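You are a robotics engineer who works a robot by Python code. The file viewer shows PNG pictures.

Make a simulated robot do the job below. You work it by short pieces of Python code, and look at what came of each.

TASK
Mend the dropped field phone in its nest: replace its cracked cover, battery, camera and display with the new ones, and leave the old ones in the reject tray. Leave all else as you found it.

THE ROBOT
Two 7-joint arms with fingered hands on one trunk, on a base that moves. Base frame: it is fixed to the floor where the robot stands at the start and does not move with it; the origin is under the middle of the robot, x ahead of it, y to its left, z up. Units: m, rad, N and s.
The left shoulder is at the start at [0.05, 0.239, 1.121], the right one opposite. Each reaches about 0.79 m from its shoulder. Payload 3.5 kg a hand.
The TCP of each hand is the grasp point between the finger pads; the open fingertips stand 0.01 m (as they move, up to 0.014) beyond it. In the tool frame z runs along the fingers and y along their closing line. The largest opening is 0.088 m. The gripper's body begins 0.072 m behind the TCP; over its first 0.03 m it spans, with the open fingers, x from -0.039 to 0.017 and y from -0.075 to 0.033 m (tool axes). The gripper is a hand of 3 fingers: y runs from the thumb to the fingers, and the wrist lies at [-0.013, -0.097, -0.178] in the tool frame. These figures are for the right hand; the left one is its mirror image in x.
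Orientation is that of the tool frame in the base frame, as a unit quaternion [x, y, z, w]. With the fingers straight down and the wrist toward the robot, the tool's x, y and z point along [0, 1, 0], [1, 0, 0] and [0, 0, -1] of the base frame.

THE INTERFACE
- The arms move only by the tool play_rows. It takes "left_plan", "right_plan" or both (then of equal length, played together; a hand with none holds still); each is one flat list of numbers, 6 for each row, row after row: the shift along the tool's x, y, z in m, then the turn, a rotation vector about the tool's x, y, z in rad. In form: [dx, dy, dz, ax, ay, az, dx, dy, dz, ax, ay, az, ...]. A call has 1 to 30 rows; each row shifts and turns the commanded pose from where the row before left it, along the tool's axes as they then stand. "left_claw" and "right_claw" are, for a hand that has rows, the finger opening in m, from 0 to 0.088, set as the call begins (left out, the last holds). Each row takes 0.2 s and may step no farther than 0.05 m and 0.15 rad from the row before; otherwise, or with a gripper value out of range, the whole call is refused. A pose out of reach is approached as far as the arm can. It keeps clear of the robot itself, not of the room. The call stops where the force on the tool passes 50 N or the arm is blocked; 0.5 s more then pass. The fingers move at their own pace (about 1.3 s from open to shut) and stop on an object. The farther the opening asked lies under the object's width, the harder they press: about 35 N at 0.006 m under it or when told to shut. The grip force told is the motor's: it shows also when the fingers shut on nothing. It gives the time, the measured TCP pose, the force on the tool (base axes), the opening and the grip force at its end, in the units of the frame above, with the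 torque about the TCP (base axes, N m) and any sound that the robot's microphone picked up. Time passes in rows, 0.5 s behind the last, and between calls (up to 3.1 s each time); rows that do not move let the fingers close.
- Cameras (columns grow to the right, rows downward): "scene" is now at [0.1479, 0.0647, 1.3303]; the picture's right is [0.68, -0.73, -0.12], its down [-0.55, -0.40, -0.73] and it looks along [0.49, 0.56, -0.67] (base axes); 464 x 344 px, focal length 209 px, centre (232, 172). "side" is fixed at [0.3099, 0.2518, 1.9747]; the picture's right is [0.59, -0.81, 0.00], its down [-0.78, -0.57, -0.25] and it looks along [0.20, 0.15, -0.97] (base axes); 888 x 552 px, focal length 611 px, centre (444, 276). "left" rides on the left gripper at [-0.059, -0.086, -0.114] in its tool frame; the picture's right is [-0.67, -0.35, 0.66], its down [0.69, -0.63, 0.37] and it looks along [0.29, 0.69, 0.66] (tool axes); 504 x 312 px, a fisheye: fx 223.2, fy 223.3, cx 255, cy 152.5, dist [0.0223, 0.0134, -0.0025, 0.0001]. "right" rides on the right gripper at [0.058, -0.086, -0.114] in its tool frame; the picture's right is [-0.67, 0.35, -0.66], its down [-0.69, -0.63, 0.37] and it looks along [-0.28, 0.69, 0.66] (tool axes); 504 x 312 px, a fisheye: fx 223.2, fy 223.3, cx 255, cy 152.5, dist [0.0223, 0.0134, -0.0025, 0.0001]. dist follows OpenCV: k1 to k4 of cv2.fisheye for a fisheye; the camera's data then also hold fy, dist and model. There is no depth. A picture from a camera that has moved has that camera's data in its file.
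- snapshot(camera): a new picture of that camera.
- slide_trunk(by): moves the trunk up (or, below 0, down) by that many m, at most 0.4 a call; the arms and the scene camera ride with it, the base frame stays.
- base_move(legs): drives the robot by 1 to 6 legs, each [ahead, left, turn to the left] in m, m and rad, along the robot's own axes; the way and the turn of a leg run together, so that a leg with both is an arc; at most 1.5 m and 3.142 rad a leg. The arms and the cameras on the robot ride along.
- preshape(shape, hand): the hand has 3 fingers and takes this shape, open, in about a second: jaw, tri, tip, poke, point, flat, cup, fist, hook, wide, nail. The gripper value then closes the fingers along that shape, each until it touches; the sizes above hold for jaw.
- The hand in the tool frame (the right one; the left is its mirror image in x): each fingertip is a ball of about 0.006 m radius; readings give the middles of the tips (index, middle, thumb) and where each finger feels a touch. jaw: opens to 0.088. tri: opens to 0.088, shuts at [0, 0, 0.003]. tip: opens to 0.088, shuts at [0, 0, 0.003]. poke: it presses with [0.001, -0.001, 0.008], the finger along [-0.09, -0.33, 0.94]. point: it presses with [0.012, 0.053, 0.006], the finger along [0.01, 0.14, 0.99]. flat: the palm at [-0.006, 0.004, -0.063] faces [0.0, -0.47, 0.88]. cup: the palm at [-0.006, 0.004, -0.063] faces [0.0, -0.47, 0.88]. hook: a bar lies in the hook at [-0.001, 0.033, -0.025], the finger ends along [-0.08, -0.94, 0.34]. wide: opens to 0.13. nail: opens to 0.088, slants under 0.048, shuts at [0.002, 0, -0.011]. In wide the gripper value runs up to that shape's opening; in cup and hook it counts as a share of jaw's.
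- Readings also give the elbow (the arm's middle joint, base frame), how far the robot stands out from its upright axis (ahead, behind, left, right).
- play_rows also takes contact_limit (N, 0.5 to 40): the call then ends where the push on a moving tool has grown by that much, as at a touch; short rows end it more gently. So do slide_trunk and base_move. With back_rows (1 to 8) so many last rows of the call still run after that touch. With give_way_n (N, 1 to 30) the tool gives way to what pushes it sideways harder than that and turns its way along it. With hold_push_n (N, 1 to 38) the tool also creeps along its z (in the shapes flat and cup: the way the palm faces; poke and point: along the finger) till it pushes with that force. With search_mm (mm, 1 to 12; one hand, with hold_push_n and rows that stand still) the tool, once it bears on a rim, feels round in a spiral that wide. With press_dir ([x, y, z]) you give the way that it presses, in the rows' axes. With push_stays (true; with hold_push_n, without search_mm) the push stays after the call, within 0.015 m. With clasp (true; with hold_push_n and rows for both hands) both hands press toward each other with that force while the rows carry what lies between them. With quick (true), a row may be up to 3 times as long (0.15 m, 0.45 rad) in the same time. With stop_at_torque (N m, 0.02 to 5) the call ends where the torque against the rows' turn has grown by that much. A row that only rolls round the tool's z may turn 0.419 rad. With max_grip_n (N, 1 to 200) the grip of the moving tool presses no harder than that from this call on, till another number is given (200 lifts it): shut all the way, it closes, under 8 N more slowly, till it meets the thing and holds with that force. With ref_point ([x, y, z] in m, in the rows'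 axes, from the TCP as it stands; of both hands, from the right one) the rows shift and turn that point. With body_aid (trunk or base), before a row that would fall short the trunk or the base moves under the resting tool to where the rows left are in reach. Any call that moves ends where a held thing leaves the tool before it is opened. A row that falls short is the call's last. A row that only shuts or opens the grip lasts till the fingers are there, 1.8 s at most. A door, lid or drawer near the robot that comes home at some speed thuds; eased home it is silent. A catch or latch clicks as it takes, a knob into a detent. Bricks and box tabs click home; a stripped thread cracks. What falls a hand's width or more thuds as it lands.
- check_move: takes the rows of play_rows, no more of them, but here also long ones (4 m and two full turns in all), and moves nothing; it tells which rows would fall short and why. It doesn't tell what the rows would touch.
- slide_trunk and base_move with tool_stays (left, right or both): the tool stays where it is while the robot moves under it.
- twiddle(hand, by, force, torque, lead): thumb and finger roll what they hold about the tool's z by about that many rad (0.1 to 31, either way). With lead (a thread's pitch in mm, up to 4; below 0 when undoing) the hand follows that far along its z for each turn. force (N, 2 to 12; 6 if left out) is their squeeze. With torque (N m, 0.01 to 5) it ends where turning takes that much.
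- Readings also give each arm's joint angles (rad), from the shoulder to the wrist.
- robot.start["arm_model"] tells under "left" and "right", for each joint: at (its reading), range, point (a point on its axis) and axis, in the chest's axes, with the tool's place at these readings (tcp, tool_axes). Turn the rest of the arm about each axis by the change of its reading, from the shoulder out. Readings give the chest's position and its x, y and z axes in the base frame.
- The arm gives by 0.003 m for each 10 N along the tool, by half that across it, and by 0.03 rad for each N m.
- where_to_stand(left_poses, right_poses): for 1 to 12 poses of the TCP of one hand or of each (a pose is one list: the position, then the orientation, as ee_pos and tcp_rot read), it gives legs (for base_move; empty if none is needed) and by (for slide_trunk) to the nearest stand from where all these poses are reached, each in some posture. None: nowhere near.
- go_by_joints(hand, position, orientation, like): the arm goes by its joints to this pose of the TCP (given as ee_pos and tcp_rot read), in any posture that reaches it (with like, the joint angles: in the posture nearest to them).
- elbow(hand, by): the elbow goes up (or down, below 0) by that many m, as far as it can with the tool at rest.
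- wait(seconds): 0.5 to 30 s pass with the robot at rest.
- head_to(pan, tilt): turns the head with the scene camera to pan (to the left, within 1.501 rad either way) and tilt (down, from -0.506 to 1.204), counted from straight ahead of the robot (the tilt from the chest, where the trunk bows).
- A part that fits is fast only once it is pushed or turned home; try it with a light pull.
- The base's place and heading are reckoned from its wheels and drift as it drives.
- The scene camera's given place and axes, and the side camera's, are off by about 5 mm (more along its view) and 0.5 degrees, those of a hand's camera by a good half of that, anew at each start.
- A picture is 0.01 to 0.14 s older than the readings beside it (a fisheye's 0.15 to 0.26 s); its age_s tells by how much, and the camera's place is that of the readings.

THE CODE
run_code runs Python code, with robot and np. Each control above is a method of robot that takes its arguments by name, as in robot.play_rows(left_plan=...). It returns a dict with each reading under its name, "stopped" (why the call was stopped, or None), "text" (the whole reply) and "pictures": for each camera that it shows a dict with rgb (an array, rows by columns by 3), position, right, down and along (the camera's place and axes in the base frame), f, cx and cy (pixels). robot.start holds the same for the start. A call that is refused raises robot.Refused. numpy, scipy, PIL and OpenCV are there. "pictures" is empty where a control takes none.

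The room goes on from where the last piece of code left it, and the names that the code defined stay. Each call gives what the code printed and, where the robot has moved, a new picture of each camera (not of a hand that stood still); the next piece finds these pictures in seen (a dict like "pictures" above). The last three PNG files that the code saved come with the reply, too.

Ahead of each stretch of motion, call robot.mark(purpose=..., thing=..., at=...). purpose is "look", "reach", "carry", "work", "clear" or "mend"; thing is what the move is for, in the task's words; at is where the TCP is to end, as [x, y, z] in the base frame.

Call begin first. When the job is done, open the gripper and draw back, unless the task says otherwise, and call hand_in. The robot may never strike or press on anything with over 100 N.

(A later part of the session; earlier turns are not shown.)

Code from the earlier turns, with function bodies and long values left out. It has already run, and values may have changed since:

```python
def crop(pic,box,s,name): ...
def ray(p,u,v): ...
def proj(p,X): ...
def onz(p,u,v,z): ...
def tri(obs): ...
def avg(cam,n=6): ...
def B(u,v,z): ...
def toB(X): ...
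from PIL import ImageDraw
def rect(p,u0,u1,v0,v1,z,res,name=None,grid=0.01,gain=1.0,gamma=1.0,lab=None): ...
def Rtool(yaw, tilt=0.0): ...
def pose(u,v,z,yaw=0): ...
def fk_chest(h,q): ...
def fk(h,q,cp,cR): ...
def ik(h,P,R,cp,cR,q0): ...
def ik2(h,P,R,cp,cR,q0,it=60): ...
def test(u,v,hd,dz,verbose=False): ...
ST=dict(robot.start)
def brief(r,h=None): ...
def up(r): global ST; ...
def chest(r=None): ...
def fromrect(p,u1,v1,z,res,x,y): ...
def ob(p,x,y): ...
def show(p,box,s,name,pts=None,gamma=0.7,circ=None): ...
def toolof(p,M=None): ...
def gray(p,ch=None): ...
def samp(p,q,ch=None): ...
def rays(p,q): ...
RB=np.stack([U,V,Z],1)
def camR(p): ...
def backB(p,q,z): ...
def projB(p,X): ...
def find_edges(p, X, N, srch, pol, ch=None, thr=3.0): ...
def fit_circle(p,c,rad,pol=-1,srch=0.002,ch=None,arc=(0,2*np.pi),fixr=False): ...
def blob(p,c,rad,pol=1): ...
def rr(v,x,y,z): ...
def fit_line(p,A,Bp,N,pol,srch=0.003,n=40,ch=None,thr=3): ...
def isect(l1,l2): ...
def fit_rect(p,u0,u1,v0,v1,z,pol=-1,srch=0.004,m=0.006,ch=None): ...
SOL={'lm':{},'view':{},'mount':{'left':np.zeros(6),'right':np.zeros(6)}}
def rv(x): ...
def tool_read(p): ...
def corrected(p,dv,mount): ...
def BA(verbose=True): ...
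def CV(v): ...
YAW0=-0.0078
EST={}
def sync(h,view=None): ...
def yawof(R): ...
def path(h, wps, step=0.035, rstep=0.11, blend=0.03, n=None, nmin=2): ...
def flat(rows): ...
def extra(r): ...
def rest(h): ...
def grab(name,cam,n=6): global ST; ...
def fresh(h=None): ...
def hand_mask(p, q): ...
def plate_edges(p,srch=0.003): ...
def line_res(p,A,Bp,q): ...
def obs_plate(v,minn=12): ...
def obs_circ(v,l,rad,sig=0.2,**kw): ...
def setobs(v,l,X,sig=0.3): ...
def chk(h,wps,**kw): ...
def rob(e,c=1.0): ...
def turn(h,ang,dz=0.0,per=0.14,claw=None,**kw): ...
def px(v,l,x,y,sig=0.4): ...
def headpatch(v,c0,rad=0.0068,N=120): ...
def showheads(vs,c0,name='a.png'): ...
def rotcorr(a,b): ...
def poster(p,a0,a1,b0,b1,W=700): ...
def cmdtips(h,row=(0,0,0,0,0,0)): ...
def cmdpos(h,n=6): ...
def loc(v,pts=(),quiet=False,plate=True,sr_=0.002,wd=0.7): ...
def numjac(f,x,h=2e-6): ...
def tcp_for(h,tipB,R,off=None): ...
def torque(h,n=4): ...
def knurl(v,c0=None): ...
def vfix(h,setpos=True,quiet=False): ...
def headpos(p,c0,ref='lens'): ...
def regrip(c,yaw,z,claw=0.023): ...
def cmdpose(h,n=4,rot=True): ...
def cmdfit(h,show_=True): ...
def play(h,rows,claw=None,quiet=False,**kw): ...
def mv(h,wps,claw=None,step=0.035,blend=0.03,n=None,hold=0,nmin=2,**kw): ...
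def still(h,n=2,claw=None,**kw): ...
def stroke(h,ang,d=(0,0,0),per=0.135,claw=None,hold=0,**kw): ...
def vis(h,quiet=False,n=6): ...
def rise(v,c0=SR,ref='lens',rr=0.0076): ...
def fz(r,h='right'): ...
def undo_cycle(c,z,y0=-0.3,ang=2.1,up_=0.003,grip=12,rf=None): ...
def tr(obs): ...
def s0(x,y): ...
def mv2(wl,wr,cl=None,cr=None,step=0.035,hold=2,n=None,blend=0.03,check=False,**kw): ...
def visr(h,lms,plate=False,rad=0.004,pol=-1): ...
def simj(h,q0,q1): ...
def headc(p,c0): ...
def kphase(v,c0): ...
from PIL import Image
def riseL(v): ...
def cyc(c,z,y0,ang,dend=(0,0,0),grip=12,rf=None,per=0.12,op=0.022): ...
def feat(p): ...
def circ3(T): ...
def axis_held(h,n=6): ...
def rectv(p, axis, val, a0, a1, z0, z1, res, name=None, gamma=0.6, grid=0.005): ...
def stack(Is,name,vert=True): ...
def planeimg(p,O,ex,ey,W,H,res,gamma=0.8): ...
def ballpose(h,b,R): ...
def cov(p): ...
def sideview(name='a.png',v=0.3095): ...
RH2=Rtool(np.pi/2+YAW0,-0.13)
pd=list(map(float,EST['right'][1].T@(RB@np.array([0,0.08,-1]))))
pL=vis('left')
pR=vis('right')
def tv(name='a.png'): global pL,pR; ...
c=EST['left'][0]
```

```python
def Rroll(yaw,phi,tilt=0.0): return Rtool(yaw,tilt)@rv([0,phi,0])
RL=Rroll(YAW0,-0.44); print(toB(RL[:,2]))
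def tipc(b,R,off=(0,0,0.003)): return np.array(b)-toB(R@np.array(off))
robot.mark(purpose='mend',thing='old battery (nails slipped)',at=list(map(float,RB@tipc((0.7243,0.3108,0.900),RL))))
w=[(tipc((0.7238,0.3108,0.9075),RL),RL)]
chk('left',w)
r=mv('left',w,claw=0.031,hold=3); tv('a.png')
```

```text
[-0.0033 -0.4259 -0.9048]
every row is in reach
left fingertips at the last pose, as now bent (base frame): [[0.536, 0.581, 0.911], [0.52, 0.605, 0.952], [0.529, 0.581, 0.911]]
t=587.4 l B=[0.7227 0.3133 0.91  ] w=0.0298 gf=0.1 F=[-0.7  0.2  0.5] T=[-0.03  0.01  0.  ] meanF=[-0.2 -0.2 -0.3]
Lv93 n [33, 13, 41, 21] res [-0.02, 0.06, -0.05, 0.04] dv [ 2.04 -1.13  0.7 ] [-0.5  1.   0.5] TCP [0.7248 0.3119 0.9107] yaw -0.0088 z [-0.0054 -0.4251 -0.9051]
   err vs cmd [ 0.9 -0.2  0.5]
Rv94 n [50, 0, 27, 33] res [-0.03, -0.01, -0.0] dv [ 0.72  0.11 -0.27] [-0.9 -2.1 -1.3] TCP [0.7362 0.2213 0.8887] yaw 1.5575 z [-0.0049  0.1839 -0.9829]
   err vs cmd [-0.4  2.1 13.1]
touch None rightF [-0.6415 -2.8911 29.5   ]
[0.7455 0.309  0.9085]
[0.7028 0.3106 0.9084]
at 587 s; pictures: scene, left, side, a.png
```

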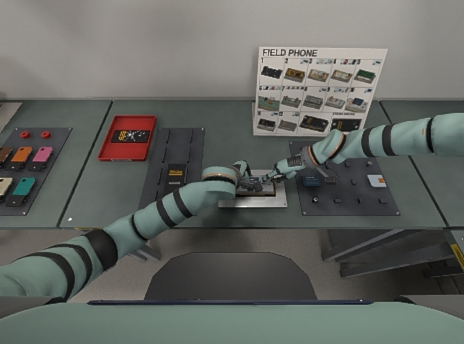

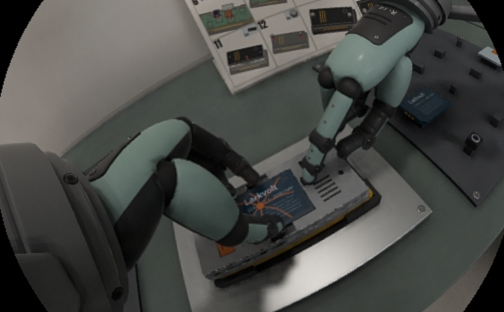

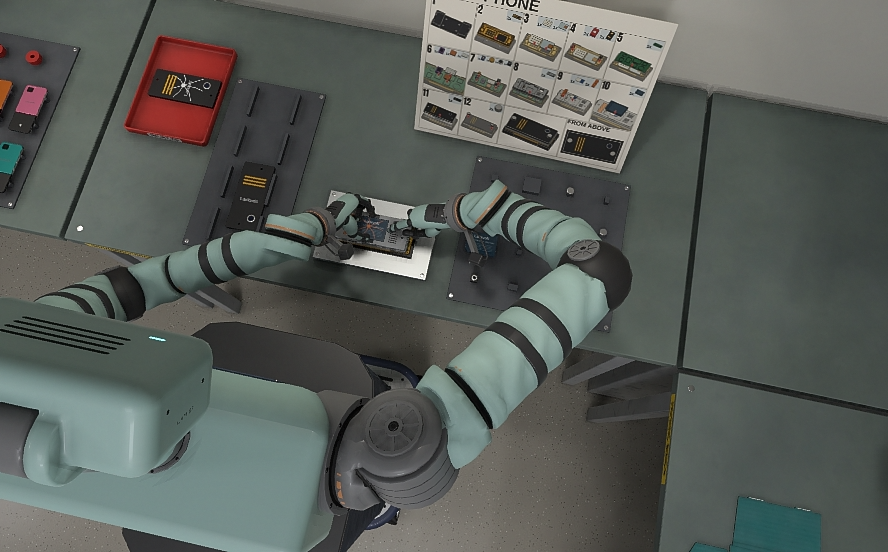

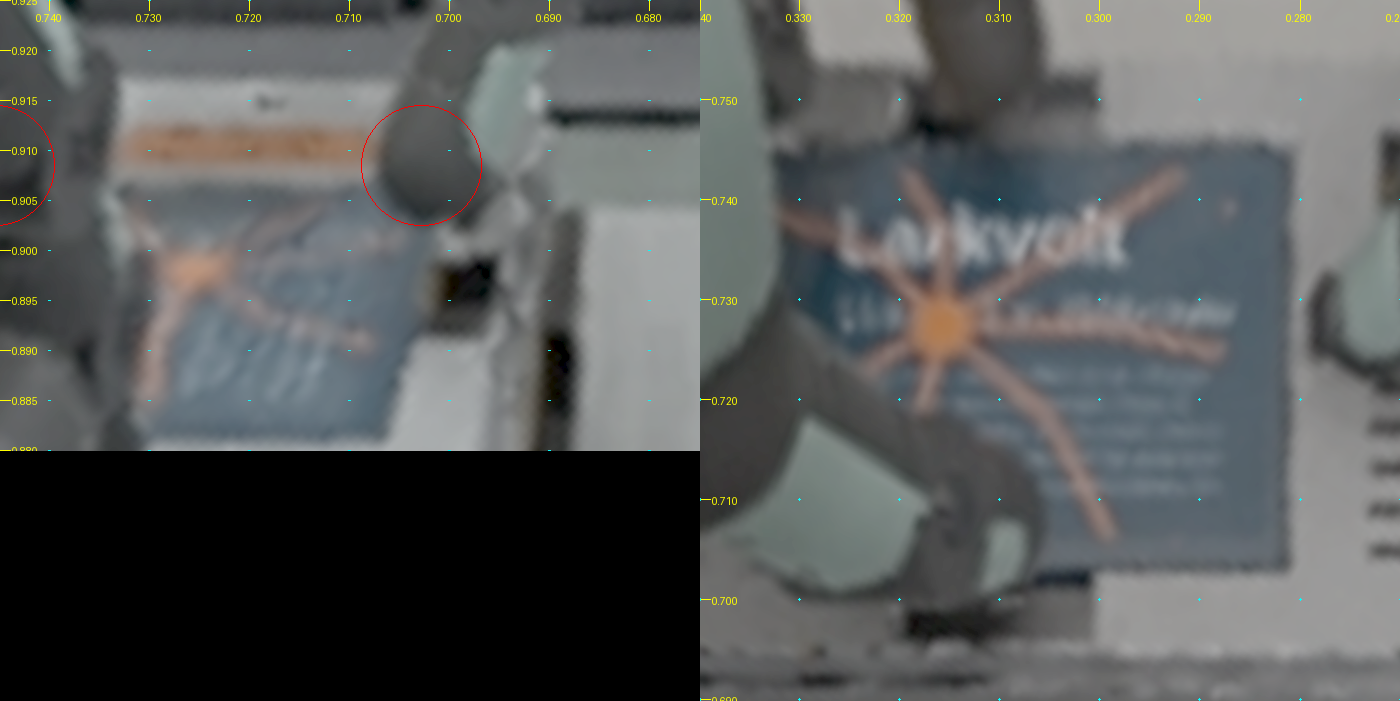

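```python
dn=list(map(float,RL.T@np.array([0,0,-1.])))
r=mv('left',(EST['left'][0]+[0,0.0003,-0.008],None),n=3)
r=still('left',4,hold_push_n=4,press_dir=dn,push_stays=True)
robot.mark(purpose='work',thing='pinch the old battery',at=list(map(float,RB@tipc((0.7243,0.3108,0.900),RL))))
r=still('left',5,claw=0.015,max_grip_n=7,hold_push_n=4,press_dir=dn,push_stays=True); tv('a.png')
r=still('left',3,hold_push_n=8,press_dir=dn,push_stays=True)
r=still('left',3,claw=0.015,max_grip_n=28,hold_push_n=8,press_dir=dn,push_stays=True); tv('b.png')
```

```text
t=588.3 l B=[0.7245 0.3123 0.9025] w=0.0298 gf=0.0 F=[0.7 0.7 0.8] T=[-0.01  0.05  0.03]
    left_touch: [-, -, [0.0026, -0.0219, 0.0073]] tips [[-0.0015, 0.0208, 0.0031], [0.0069, -0.003, -0.04], [-0.0004, -0.0219, 0.0027]]
t=589.6 l B=[0.7248 0.3129 0.9019] w=0.0308 gf=0.0 F=[-0.3  2.   4.2] T=[ 0.02  0.06 -0.02] meanF=[-0.1  0.5  3.3]
    left_touch: [[0.0019, 0.0201, 0.008], -, [0.0023, -0.0216, 0.009]] tips [[-0.0015, 0.0208, 0.0031], [0.0069, -0.003, -0.04], [-0.0008, -0.0222, 0.0028]]
 cmd left [0.725  0.3121 0.9005] yaw -0.0079 z [-0.0036 -0.4259 -0.9048] rms 0.26
t=591.0 l B=[0.7255 0.3129 0.9021] w=0.0253 gf=7.1 F=[0.9 0.1 3.5] T=[ 0.   -0.04 -0.01] meanF=[0.3 0.9 4.2]
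    left_touch: [[0.0045, 0.0195, 0.009], -, [0.0034, -0.0215, 0.0093]] tips [[-0.0001, 0.0193, 0.0039], [0.0073, -0.0028, -0.0453], [-0.0001, -0.0199, 0.0026]]
 cmd left [0.7249 0.3122 0.9011] yaw -0.0082 z [-0.0037 -0.4258 -0.9048] rms 0.30
Lv95 n [33, 13, 41, 21] res [-0.02, 0.1, -0.03, 0.02] dv [ 0.64 -0.84 -0.04] [0.  2.2 0.6] TCP [0.7257 0.312  0.9033] yaw -0.0094 z [-0.0031 -0.4281 -0.9038]
   err vs cmd [ 0.8 -0.2  2.2]
Rv96 n [50, 0, 27, 24] res [-0.0, -0.02, 0.02] dv [-0.05 -0.21  0.02] [-0.3 -1.  -1.1] TCP [0.7363 0.2212 0.8883] yaw 1.5566 z [-0.0078  0.1818 -0.9833]
   err vs cmd [-0.3  2.  12.7]
touch [array([0.7452, 0.312 , 0.8932]), array([0.7042, 0.3113, 0.8934])] rightF [ 1.0997 -1.7002 30.4   ]
[0.745  0.31   0.8998]
[0.7058 0.311  0.9009]
t=591.9 l B=[0.7255 0.3131 0.9019] w=0.0259 gf=7.3 F=[ 1.8 -1.6  8.2] T=[-0.   -0.08  0.01] meanF=[ 0.3 -0.2  6.3]
    left_touch: [[0.003, 0.0197, 0.0087], -, [0.0043, -0.0211, 0.0086]] tips [[-0.0001, 0.0193, 0.0039], [0.0063, -0.0024, -0.0487], [-0.0001, -0.0199, 0.0026]]
 cmd left [0.7251 0.3122 0.8989] yaw -0.0083 z [-0.0037 -0.426  -0.9047] rms 0.26
t=592.7 l B=[0.7257 0.3127 0.9019] w=0.0212 gf=27.8 F=[ 0.3 -0.8  8.5] T=[-0.04  0.01 -0.1 ] meanF=[0.4 0.7 8.3]
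    left_touch: [[0.0032, 0.0203, 0.0083], -, [0.0039, -0.0226, 0.0088]] tips [[-0.001, 0.0188, 0.0043], [0.0063, -0.0024, -0.0487], [-0.0001, -0.0199, 0.0026]]
 cmd left [0.7248 0.3122 0.8987] yaw -0.0083 z [-0.0036 -0.4258 -0.9048] rms 0.26
Lv97 n [33, 13, 41, 21] res [-0.02, -0.0, -0.05, 0.02] dv [ 0.99 -0.32  1.17] [0.  1.8 1.1] TCP [0.7257 0.312  0.9029] yaw -0.0101 z [-0.0038 -0.4283 -0.9036]
   err vs cmd [ 0.9 -0.1  4.2]
Rv98 n [50, 0, 28, 21] res [-0.03, 0.04, 0.01] dv [0.46 0.64 0.58] [-0.3 -1.4 -2.4] TCP [0.7364 0.2218 0.8888] yaw 1.5546 z [-0.0066  0.1815 -0.9834]
   err vs cmd [-0.2  2.6 13.2]
touch [array([0.746 , 0.3112, 0.8941]), array([0.7031, 0.312 , 0.8933])] rightF [ 0.4756 -2.845  28.9   ]
[0.7445 0.3091 0.8995]
[0.7058 0.311  0.9006]
at 593 s; pictures: scene, left, side, a.png, b.png
```

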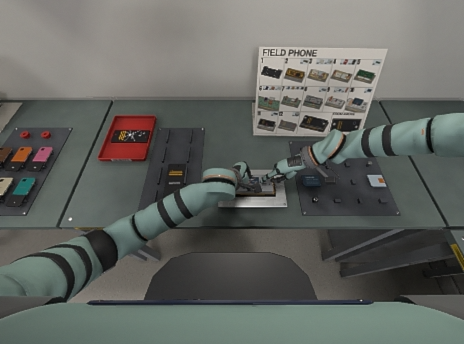

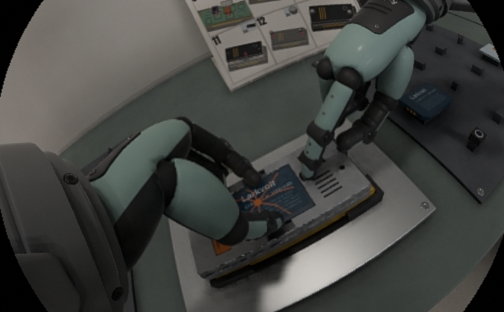

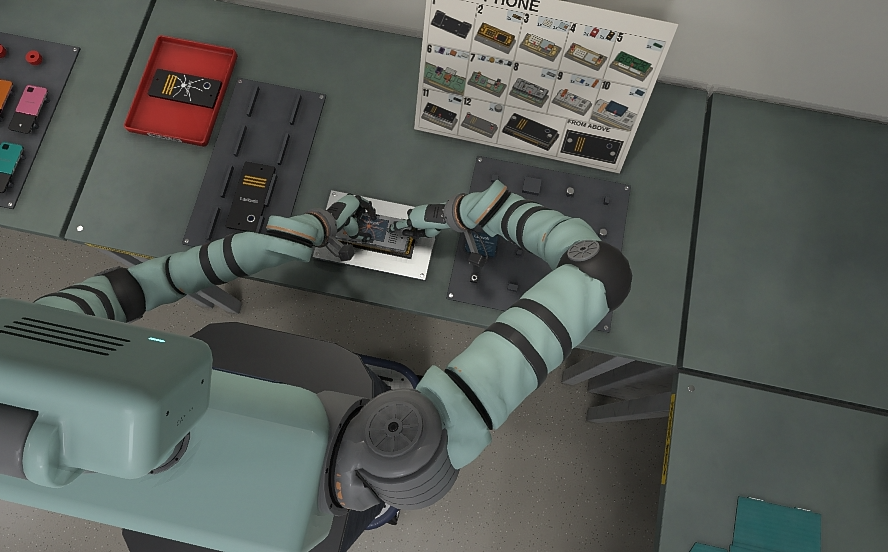

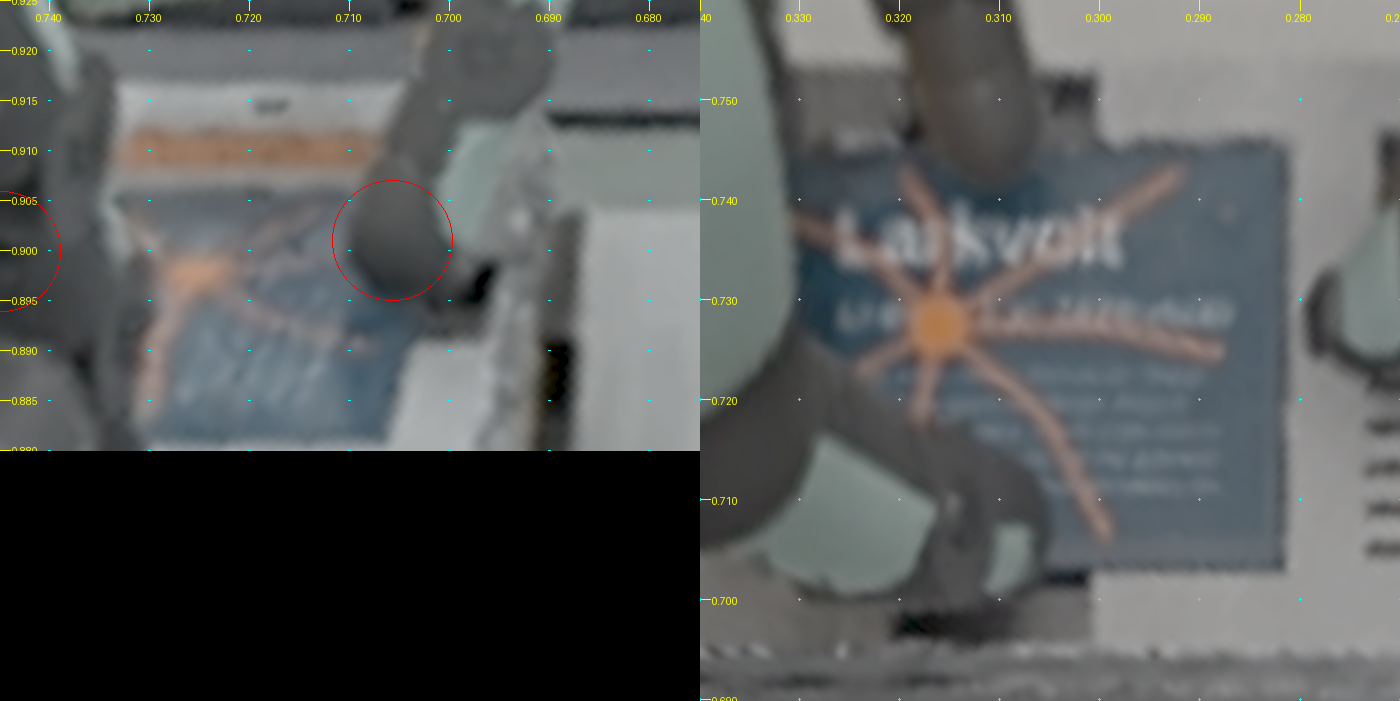

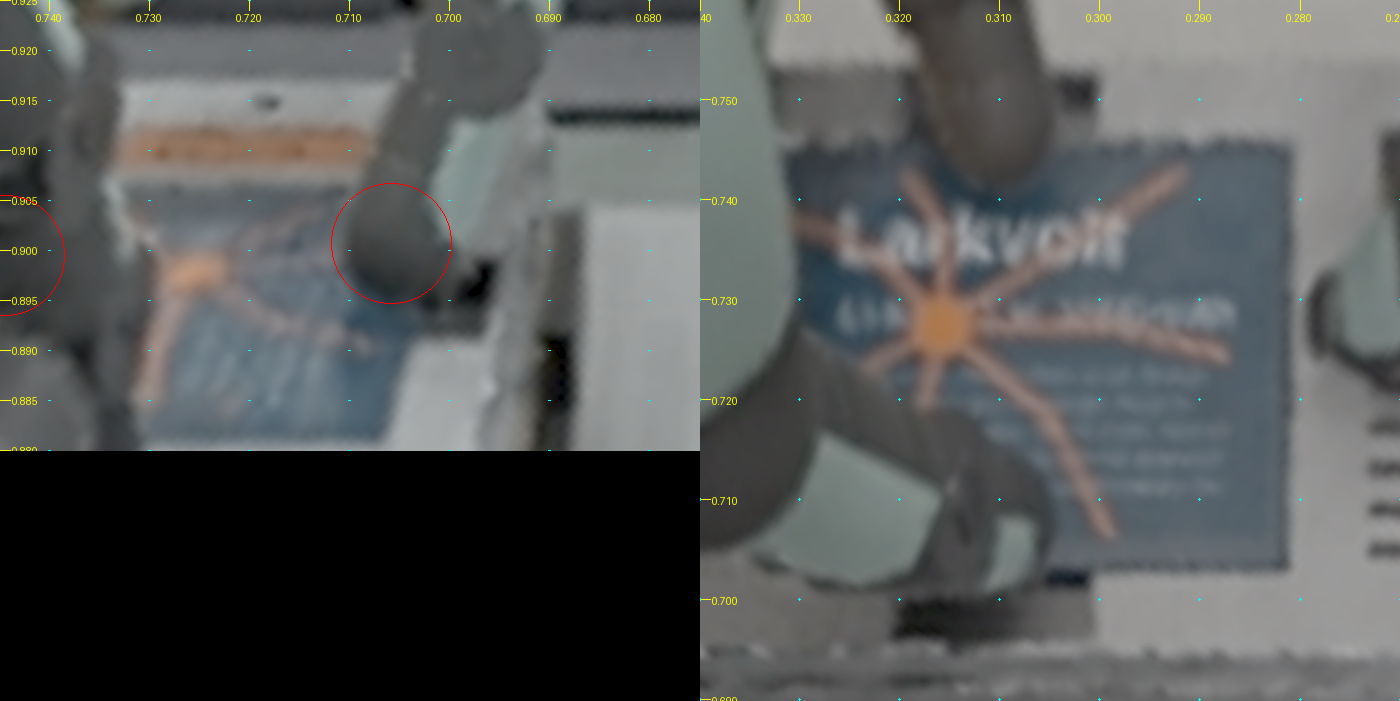

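```python
c=EST['left'][0].copy()
robot.mark(purpose='work',thing='pull the old battery out',at=list(map(float,B(c[0],c[1],0.909))))
for z in (0.9035,0.9048,0.906,0.9072,0.9084,0.9096):
    r=mv('left',((c[0],c[1],z),None),n=1,hold=1)
    if r['stopped'] or 'heard' in r['text'] or r['left_grip_width']<0.017: break
tv('a.png')
```

```text
t=593.3 l B=[0.7258 0.3125 0.9021] w=0.0208 gf=27.5 F=[-0.3 -1.1 -0.9] T=[-0.03 -0.06 -0.02]
    left_touch: [[0.0029, 0.0195, 0.0088], -, [0.0046, -0.0222, 0.0091]] tips [[-0.001, 0.0188, 0.0043], [0.0063, -0.0024, -0.0487], [-0.0001, -0.0199, 0.0026]]
t=593.8 l B=[0.7252 0.3126 0.902 ] w=0.0201 gf=28.2 F=[-2.4 -2.1 -5.9] T=[-0.05 -0.03 -0.03]
    left_touch: [[0.0043, 0.0188, 0.0088], -, [0.005, -0.0227, 0.0091]] tips [[0.0, 0.02, 0.0041], [0.0063, -0.0024, -0.0487], [-0.0001, -0.0199, 0.0026]]
t=594.7 l B=[0.7252 0.3112 0.9071] w=0.0203 gf=16.8 F=[-0.2 -2.1 -0.1] T=[-0.04 -0.02 -0.07]
    left_touch: [[0.0047, 0.0194, 0.0083], -, [0.0043, -0.0221, 0.0084]] tips [[0.0, 0.02, 0.0041], [0.0069, -0.0017, -0.0507], [-0.0001, -0.0199, 0.0026]]
  > heard: pop
Lv99 n [33, 13, 40, 21] res [-0.02, 0.11, -0.01, 0.01] dv [ 0.92  0.34 -0.11] [0.6 1.6 1. ] TCP [0.726  0.3115 0.907 ] yaw -0.0103 z [-0.005  -0.4259 -0.9046]
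   err vs cmd [ 1.1 -0.6  1. ]
Rv100 n [50, 0, 28, 22] res [-0.04, 0.07, 0.0] dv [0.31 0.55 0.38] [-0.5 -0.8 -2.1] TCP [0.7366 0.2219 0.8882] yaw 1.5554 z [-0.0085  0.1822 -0.9832]
   err vs cmd [-0.   2.7 12.6]
touch [array([0.7454, 0.3121, 0.8974]), array([0.7039, 0.3121, 0.8975])] rightF [-0.4509 -1.0033 27.8   ]
[0.746  0.3096 0.9032]
[0.7061 0.3105 0.9047]
at 595 s; pictures: scene, right, left, side, a.png
```

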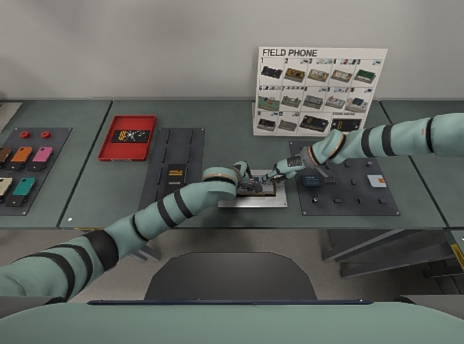

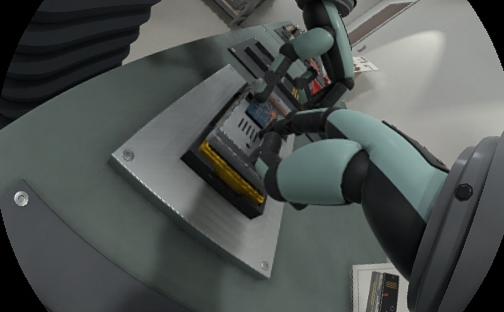

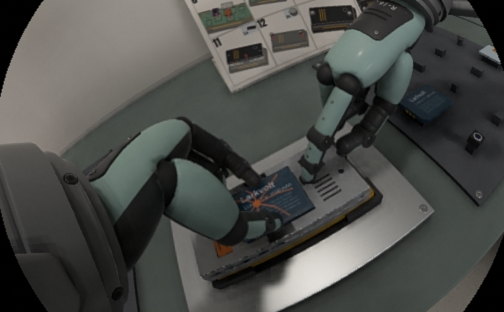

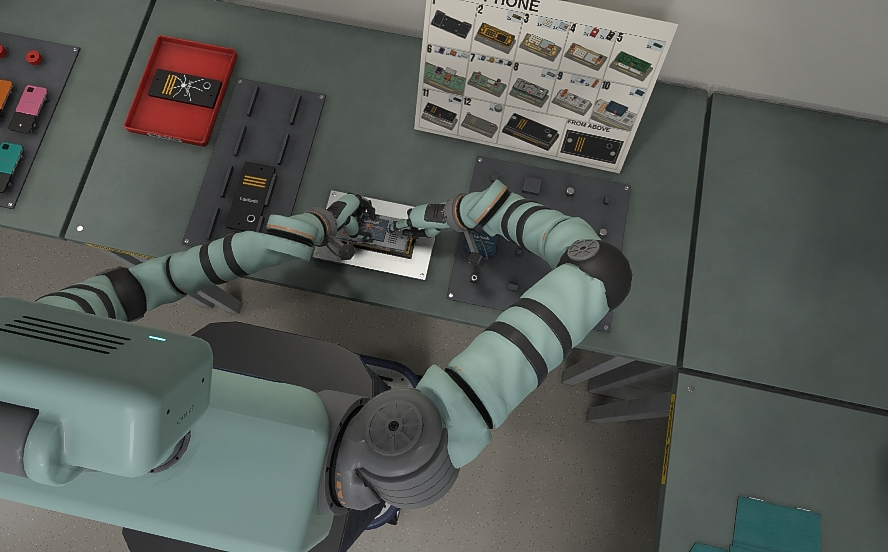

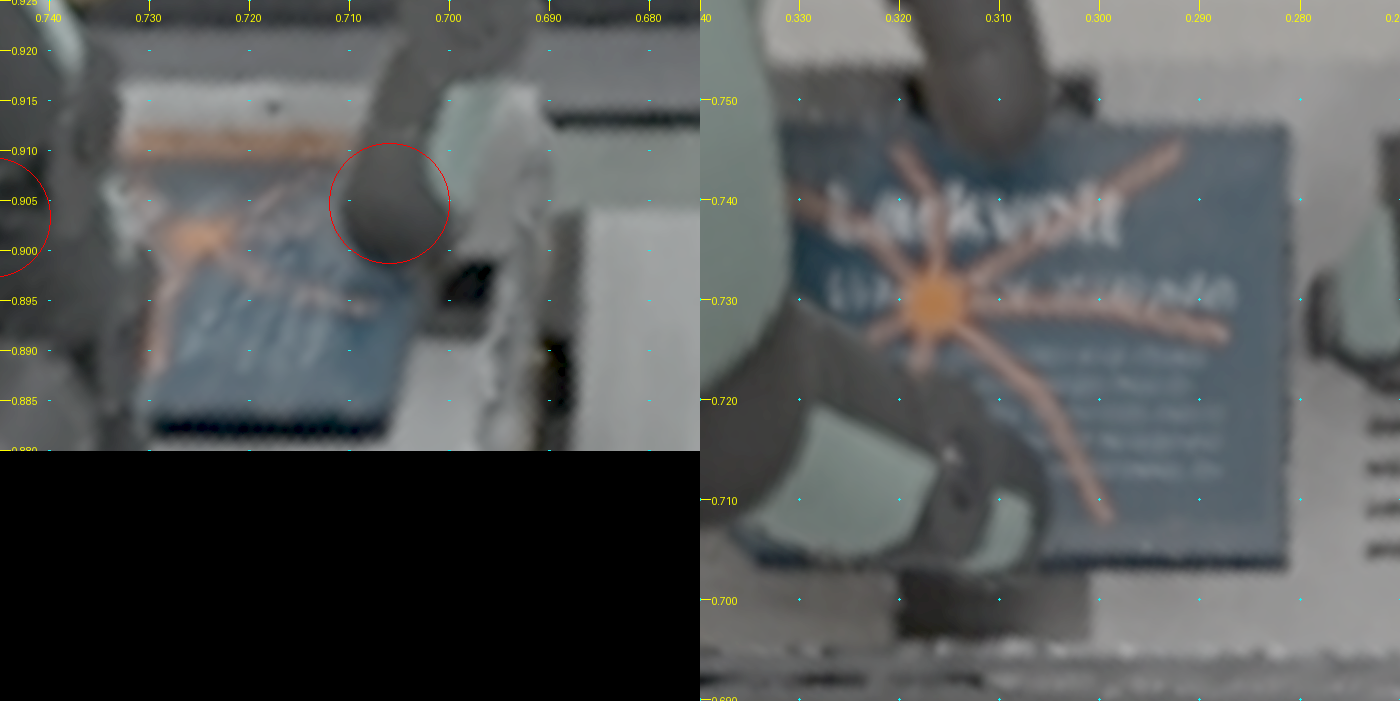

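```python
cmdfit('left'); c=EST['left'][0].copy()
robot.mark(purpose='carry',thing='old battery',at=list(map(float,B(0.878,0.806,0.87))))
r=mv('left',((c[0],c[1]-0.0004,0.926),None),n=5,hold=2,max_grip_n=15)
pL=vis('left'); pR=vis('right')
show(pR,(200,30,340,170),7,'a.png',gamma=0.6)
Rp=Rroll(YAW0,-0.44)
for w in ([((0.74,0.36,0.95),None),((0.878,0.806,0.93),None),((0.878,0.806,0.87),None)],):
    chk('left',w)
```

```text
cmd left [0.7249 0.3123 0.906 ] yaw -0.0082 z [-0.0036 -0.4257 -0.9048] rms 0.30
t=596.3 l B=[0.7252 0.3125 0.9264] w=0.0246 gf=6.7 F=[-0.9  0.2 -0.2] T=[0.   0.   0.01] meanF=[-0.2 -0.2 -0.6]
    left_touch: [[0.0044, 0.0205, 0.0089], -, [0.0042, -0.021, 0.0084]] tips [[0.0, 0.02, 0.0041], [0.0071, -0.0014, -0.0488], [0.0, -0.0203, 0.0019]]
Lv101 n [32, 17, 42, 21] res [-0.05, 0.17, -0.06, 0.05] dv [ 2.07 -1.34  0.56] [-0.3  1.6  0.4] TCP [0.7267 0.3112 0.9267] yaw -0.0087 z [-0.0046 -0.4255 -0.9049]
   err vs cmd [ 1.8 -0.8  0.7]
Rv102 n [50, 0, 28, 16] res [-0.02, 0.01, 0.03] dv [0.56 0.44 0.5 ] [-0.1 -0.7 -2.3] TCP [0.7364 0.222  0.8883] yaw 1.5557 z [-0.0086  0.1829 -0.9831]
   err vs cmd [-0.2  2.8 12.7]
every row is in reach
left fingertips at the last pose, as now bent (base frame): [[0.489, 1.101, 0.866], [0.459, 1.119, 0.911], [0.453, 1.086, 0.868]]
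at 596 s; pictures: scene, left, side, a.png
```

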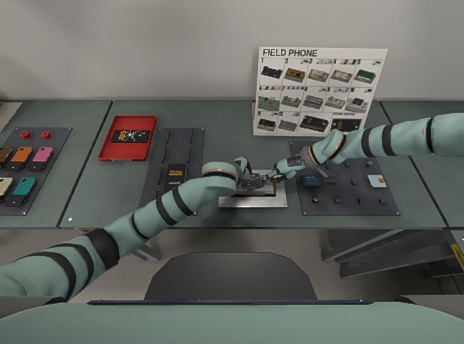

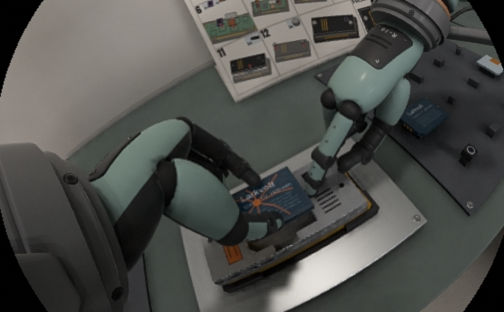

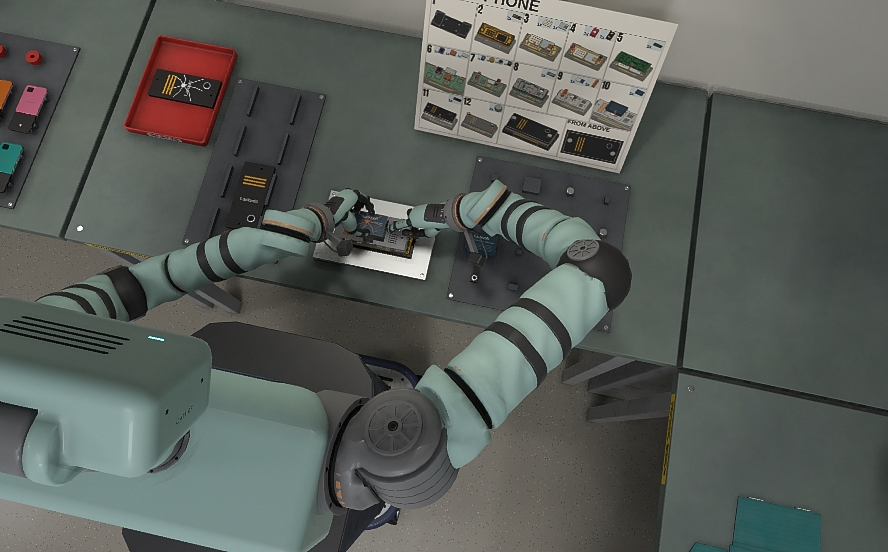

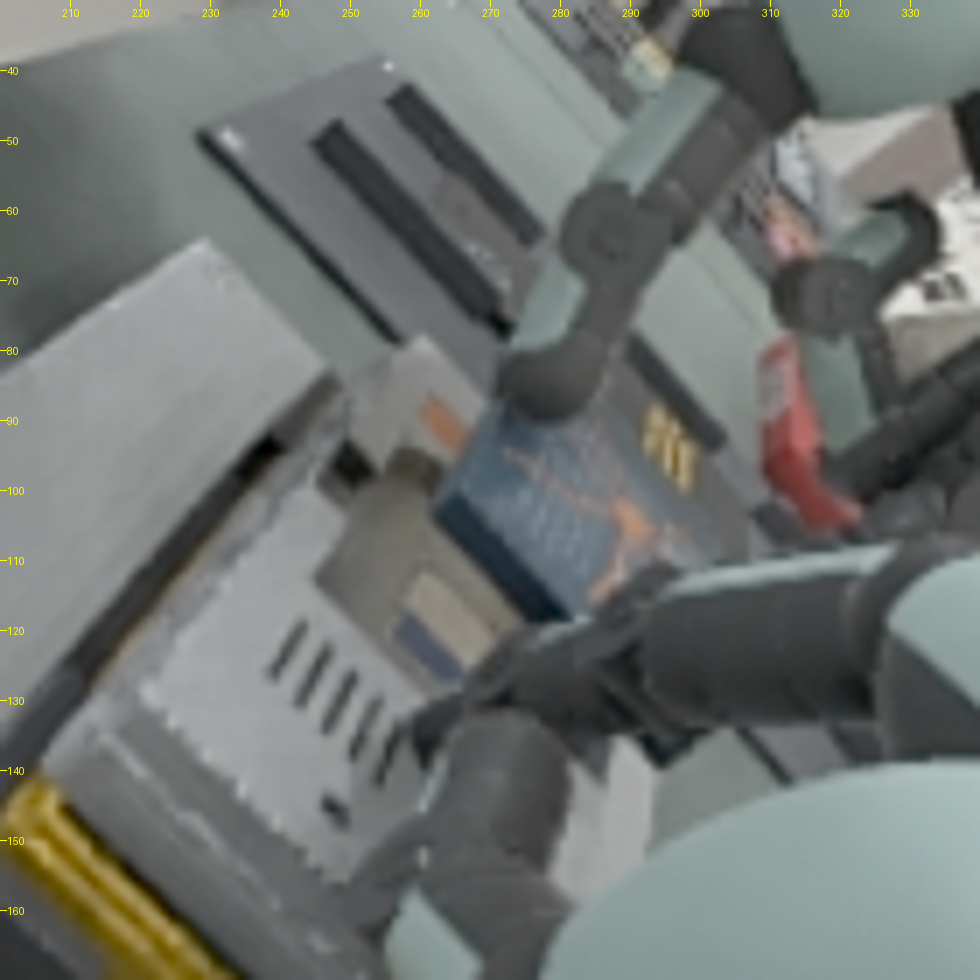

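```python
cmdfit('right'); cr=EST['right'][0].copy()
wl=[((0.735,0.35,0.935),None),((0.85,0.72,0.925),None),((0.880,0.806,0.905),None),((0.880,0.806,0.876),None)]
wr=[((cr[0],cr[1],0.912),None),ballpose('right',(0.725,0.212,0.92),RH2)]
a,ea=path('left',wl,step=0.032); b,eb=path('right',wr,n=9,blend=0.012); b=np.vstack([b,np.zeros((len(a)-len(b),6))]); print(len(a))
print(robot.check_move(left_plan=flat(a),right_plan=flat(b))['text'].split('\n')[0])
r=up(robot.play_rows(left_plan=flat(a),right_plan=flat(b))); brief(r); print([l for l in r['text'].split('\n') if 'heard' in l or 'touch' in l])
cmdfit('left'); cmdfit('right')
if not r['stopped']:
    r=mv('left',((0.880,0.806,0.864),None),n=5,contact_limit=2)
grab('Lt3','left'); Image.fromarray(CV('Lt3')['rgb']).resize((1008,624),Image.LANCZOS).save('a.png')
pR=vis('right'); grab('S8','side'); SOL['view']['S8']=SOL['view']['S0']
stack([rect(CV('S8'),0.68,0.77,0.22,0.385,0.893,0.0002,None,gamma=0.7),rect(pR,0.68,0.77,0.22,0.385,0.8945,0.0002,None,gamma=0.7)],'b.png')
```

```text
cmd right [0.7366 0.2192 0.8754] yaw 1.5632 z [ 0.0011  0.1284 -0.9917] rms 0.27
20
every row is in reach
t=599.7 stop=stopped in row 15 (left hand): the held thing left the tool; the commanded pose is now the measured one
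 left B=[0.8385 0.6762 0.9253] w=0.0148 gf=9.3 F=[0.5 0.9 0.1] T=[ 0.01 -0.01  0.02]
 right B=[0.7359 0.1589 0.9156] w=0.0804 gf=0.1 F=[ 0.   0.1 -0.1] T=[ 0.05 -0.01  0.  ]
['heard: snap']
 cmd left [0.8368 0.676  0.9262] yaw -0.0088 z [-0.0033 -0.4267 -0.9044] rms 0.29
 cmd right [0.7359 0.1587 0.9149] yaw 1.5605 z [-0.0004  0.1287 -0.9917] rms 0.26
Rv103 n [50, 0, 31, 42] res [-0.02, 0.08, -0.26] dv [ 0.18  2.24 -0.24] [-4.1  0.3 -1.6] TCP [0.7361 0.1609 0.915 ] yaw 1.5580 z [-0.0008  0.1249 -0.9921]
   err vs cmd [0.2 2.1 0. ]
at 600 s; pictures: scene, right, left, side, a.png, b.png
```

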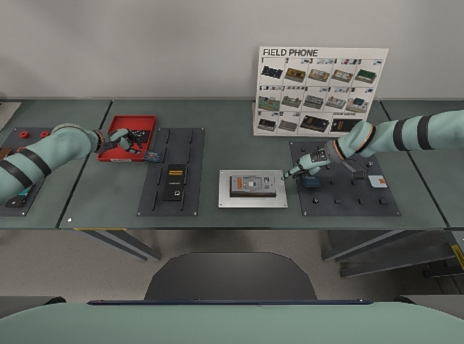

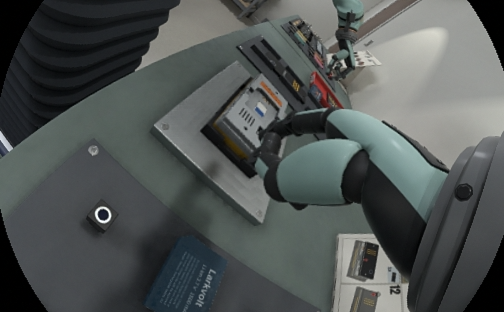

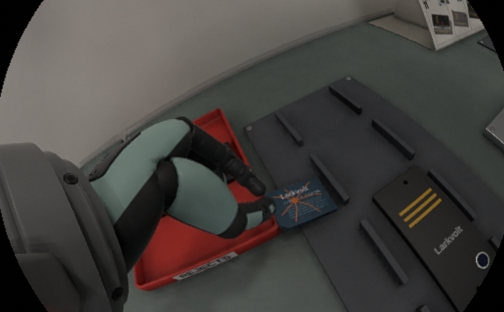

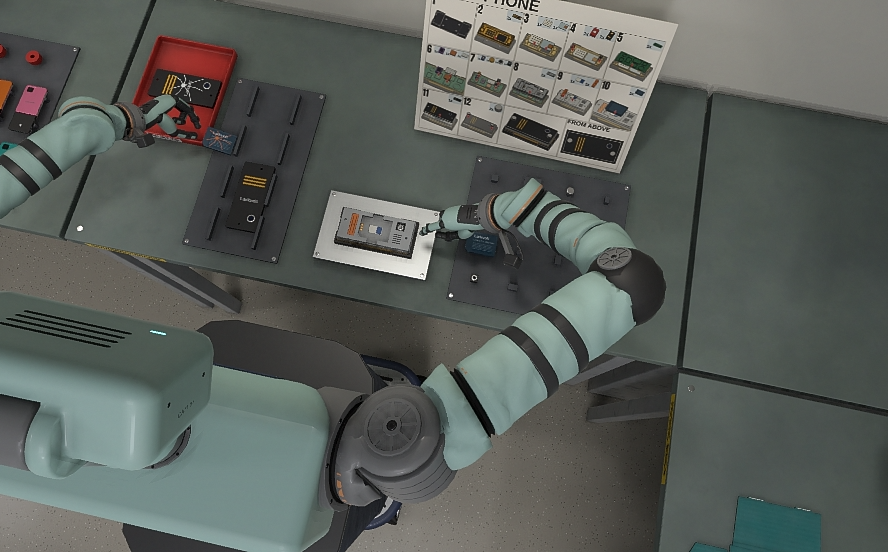

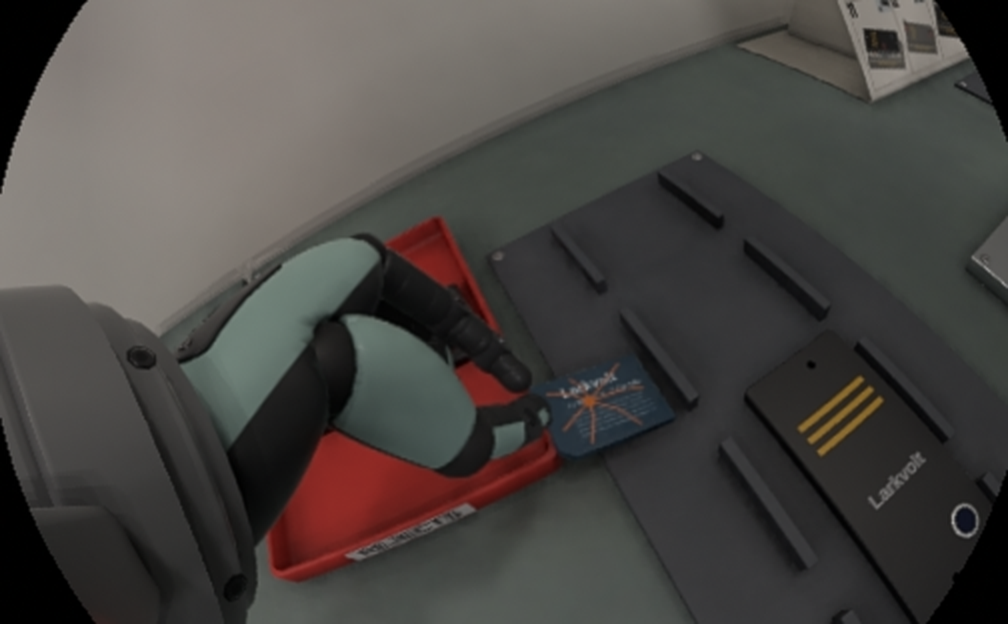

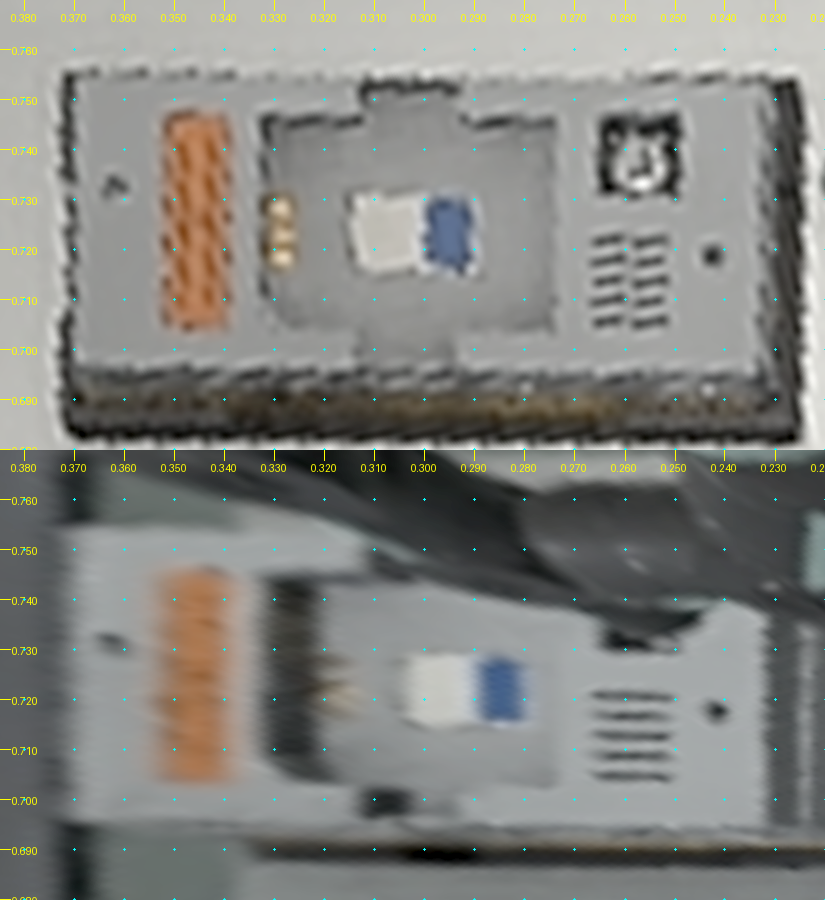

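```python
p=CV('Lt3'); print(toB(p['tp']))
stack([rect(p,0.79,0.90,0.59,0.71,0.8625,0.0002,None,gamma=0.6),rect(CV('S8'),0.79,0.90,0.59,0.71,0.8625,0.0002,None,gamma=0.6)],'a.png',vert=False)
show(p,(250,150,370,250),8,'b.png',gamma=0.55)
```

```text
[0.838  0.676  0.9257]
at 600 s; pictures: a.png, b.png
```

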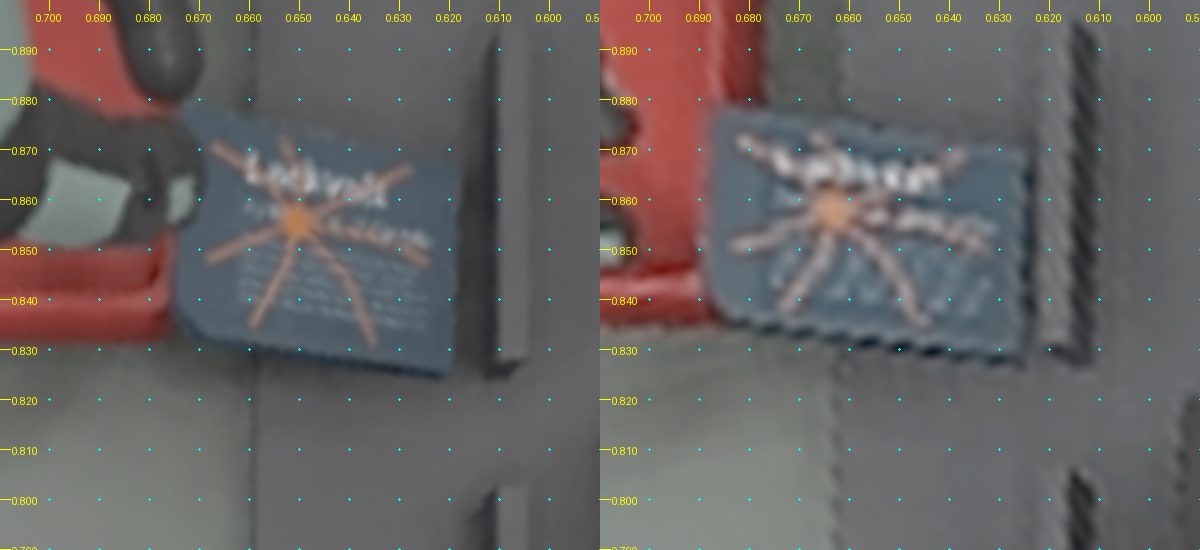

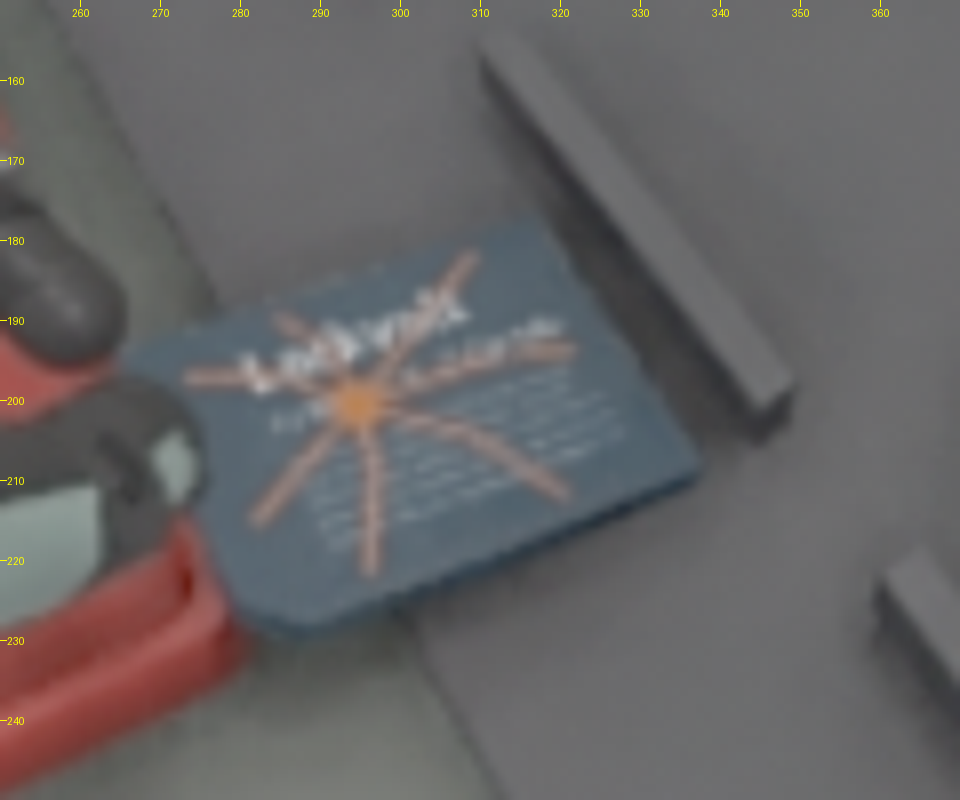

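```python
p=CV('Lt3'); s=CV('S8')
print('mat corners',backB(p,np.array([[243.5,127.5],[349.5,76.]]),0.8558),SOL['lm']['LFL'],SOL['lm']['LFR'])
def q(pv,u,v,z=0.8625): return projB(pv,np.array([u,v,z]))
pts={'NR':((0.8262,0.6195),(0.829,0.6255)),'FR':((0.868,0.6170),(0.8705,0.6235)),'crack':((0.8552,0.6502),(0.8575,0.6632)),'NLch':((0.833,0.6685),(0.8365,0.6835)),'FL':((0.880,0.675),(0.8797,0.688))}
BP={}
for k,(a,b) in pts.items():
    X,res=tr([('Lt3',*q(p,*a)),('S8',*q(s,*b))]); BP[k]=X; print(k,X,res)
stack([rect(CV('S6'),0.81,1.07,0.66,0.87,0.875,0.0005,None,grid=0.02),rect(CV('S8'),0.81,1.07,0.66,0.87,0.875,0.0005,None,grid=0.02)],'a.png',vert=False)
```

```text
mat corners [[0.9995 0.6572 0.8558]
 [0.9959 0.4701 0.8558]] [0.9937 0.6569 0.8558] [0.9928 0.4837 0.8558]
NR [0.8244 0.6215 0.8708] [[-0.7, -1.2], [-0.1, 0.6]]
FR [0.8653 0.6192 0.8703] [[-1.1, -1.3], [0.1, 0.9]]
crack [0.8468 0.6524 0.8825] [[-1.4, -1.8], [0.0, 1.0]]
NLch [0.8233 0.6687 0.8903] [[-1.1, -1.9], [-0.1, 0.9]]
FL [0.8677 0.6751 0.8848] [[-1.6, -1.5], [0.3, 1.0]]
at 600 s; pictures: a.png
```

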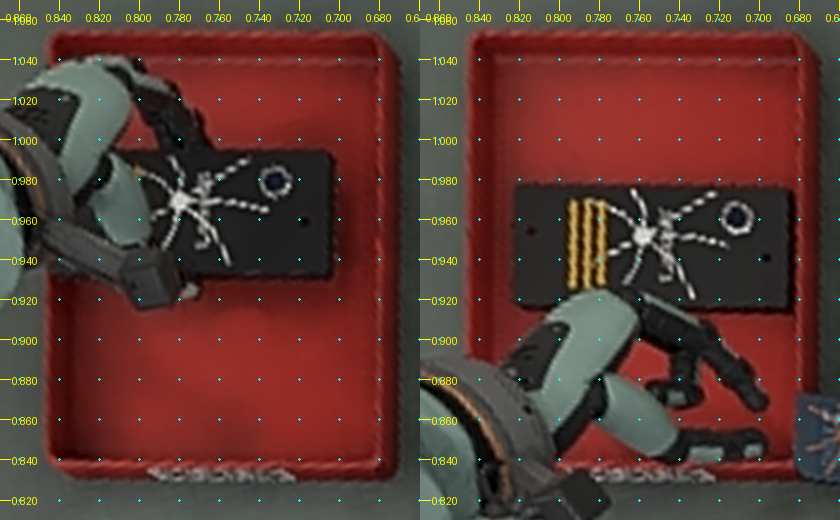

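```python
robot.mark(purpose='mend',thing='old battery (fell beside the tray)',at=list(map(float,B(0.847,0.648,0.880))))
r=mv('left',((0.847,0.648,0.912),Rtool(-0.03)),claw=0.058,hold=3)
grab('Lb1','left'); p=CV('Lb1'); print(toB(p['tp']),ST['left_fingertips'])
Image.fromarray((255*(p['rgb']/255.)**0.6).astype(np.uint8)).resize((1260,780),Image.LANCZOS).save('a.png')
show(p,(220,150,340,270),8,'b.png',gamma=0.55)
```

```text
t=602.5 l B=[0.845  0.6497 0.9116] w=0.0592 gf=0.1 F=[-0.2  0.2 -0.3] T=[ 0.01 -0.01  0.01] meanF=[ 0.1  0.  -0.2]
[0.845  0.6487 0.9118] [[0.0007, 0.035, 0.0043], [0.0072, -0.0035, -0.0405], [0.0, -0.0352, 0.0036]]
at 602 s; pictures: scene, left, side, a.png, b.png
```

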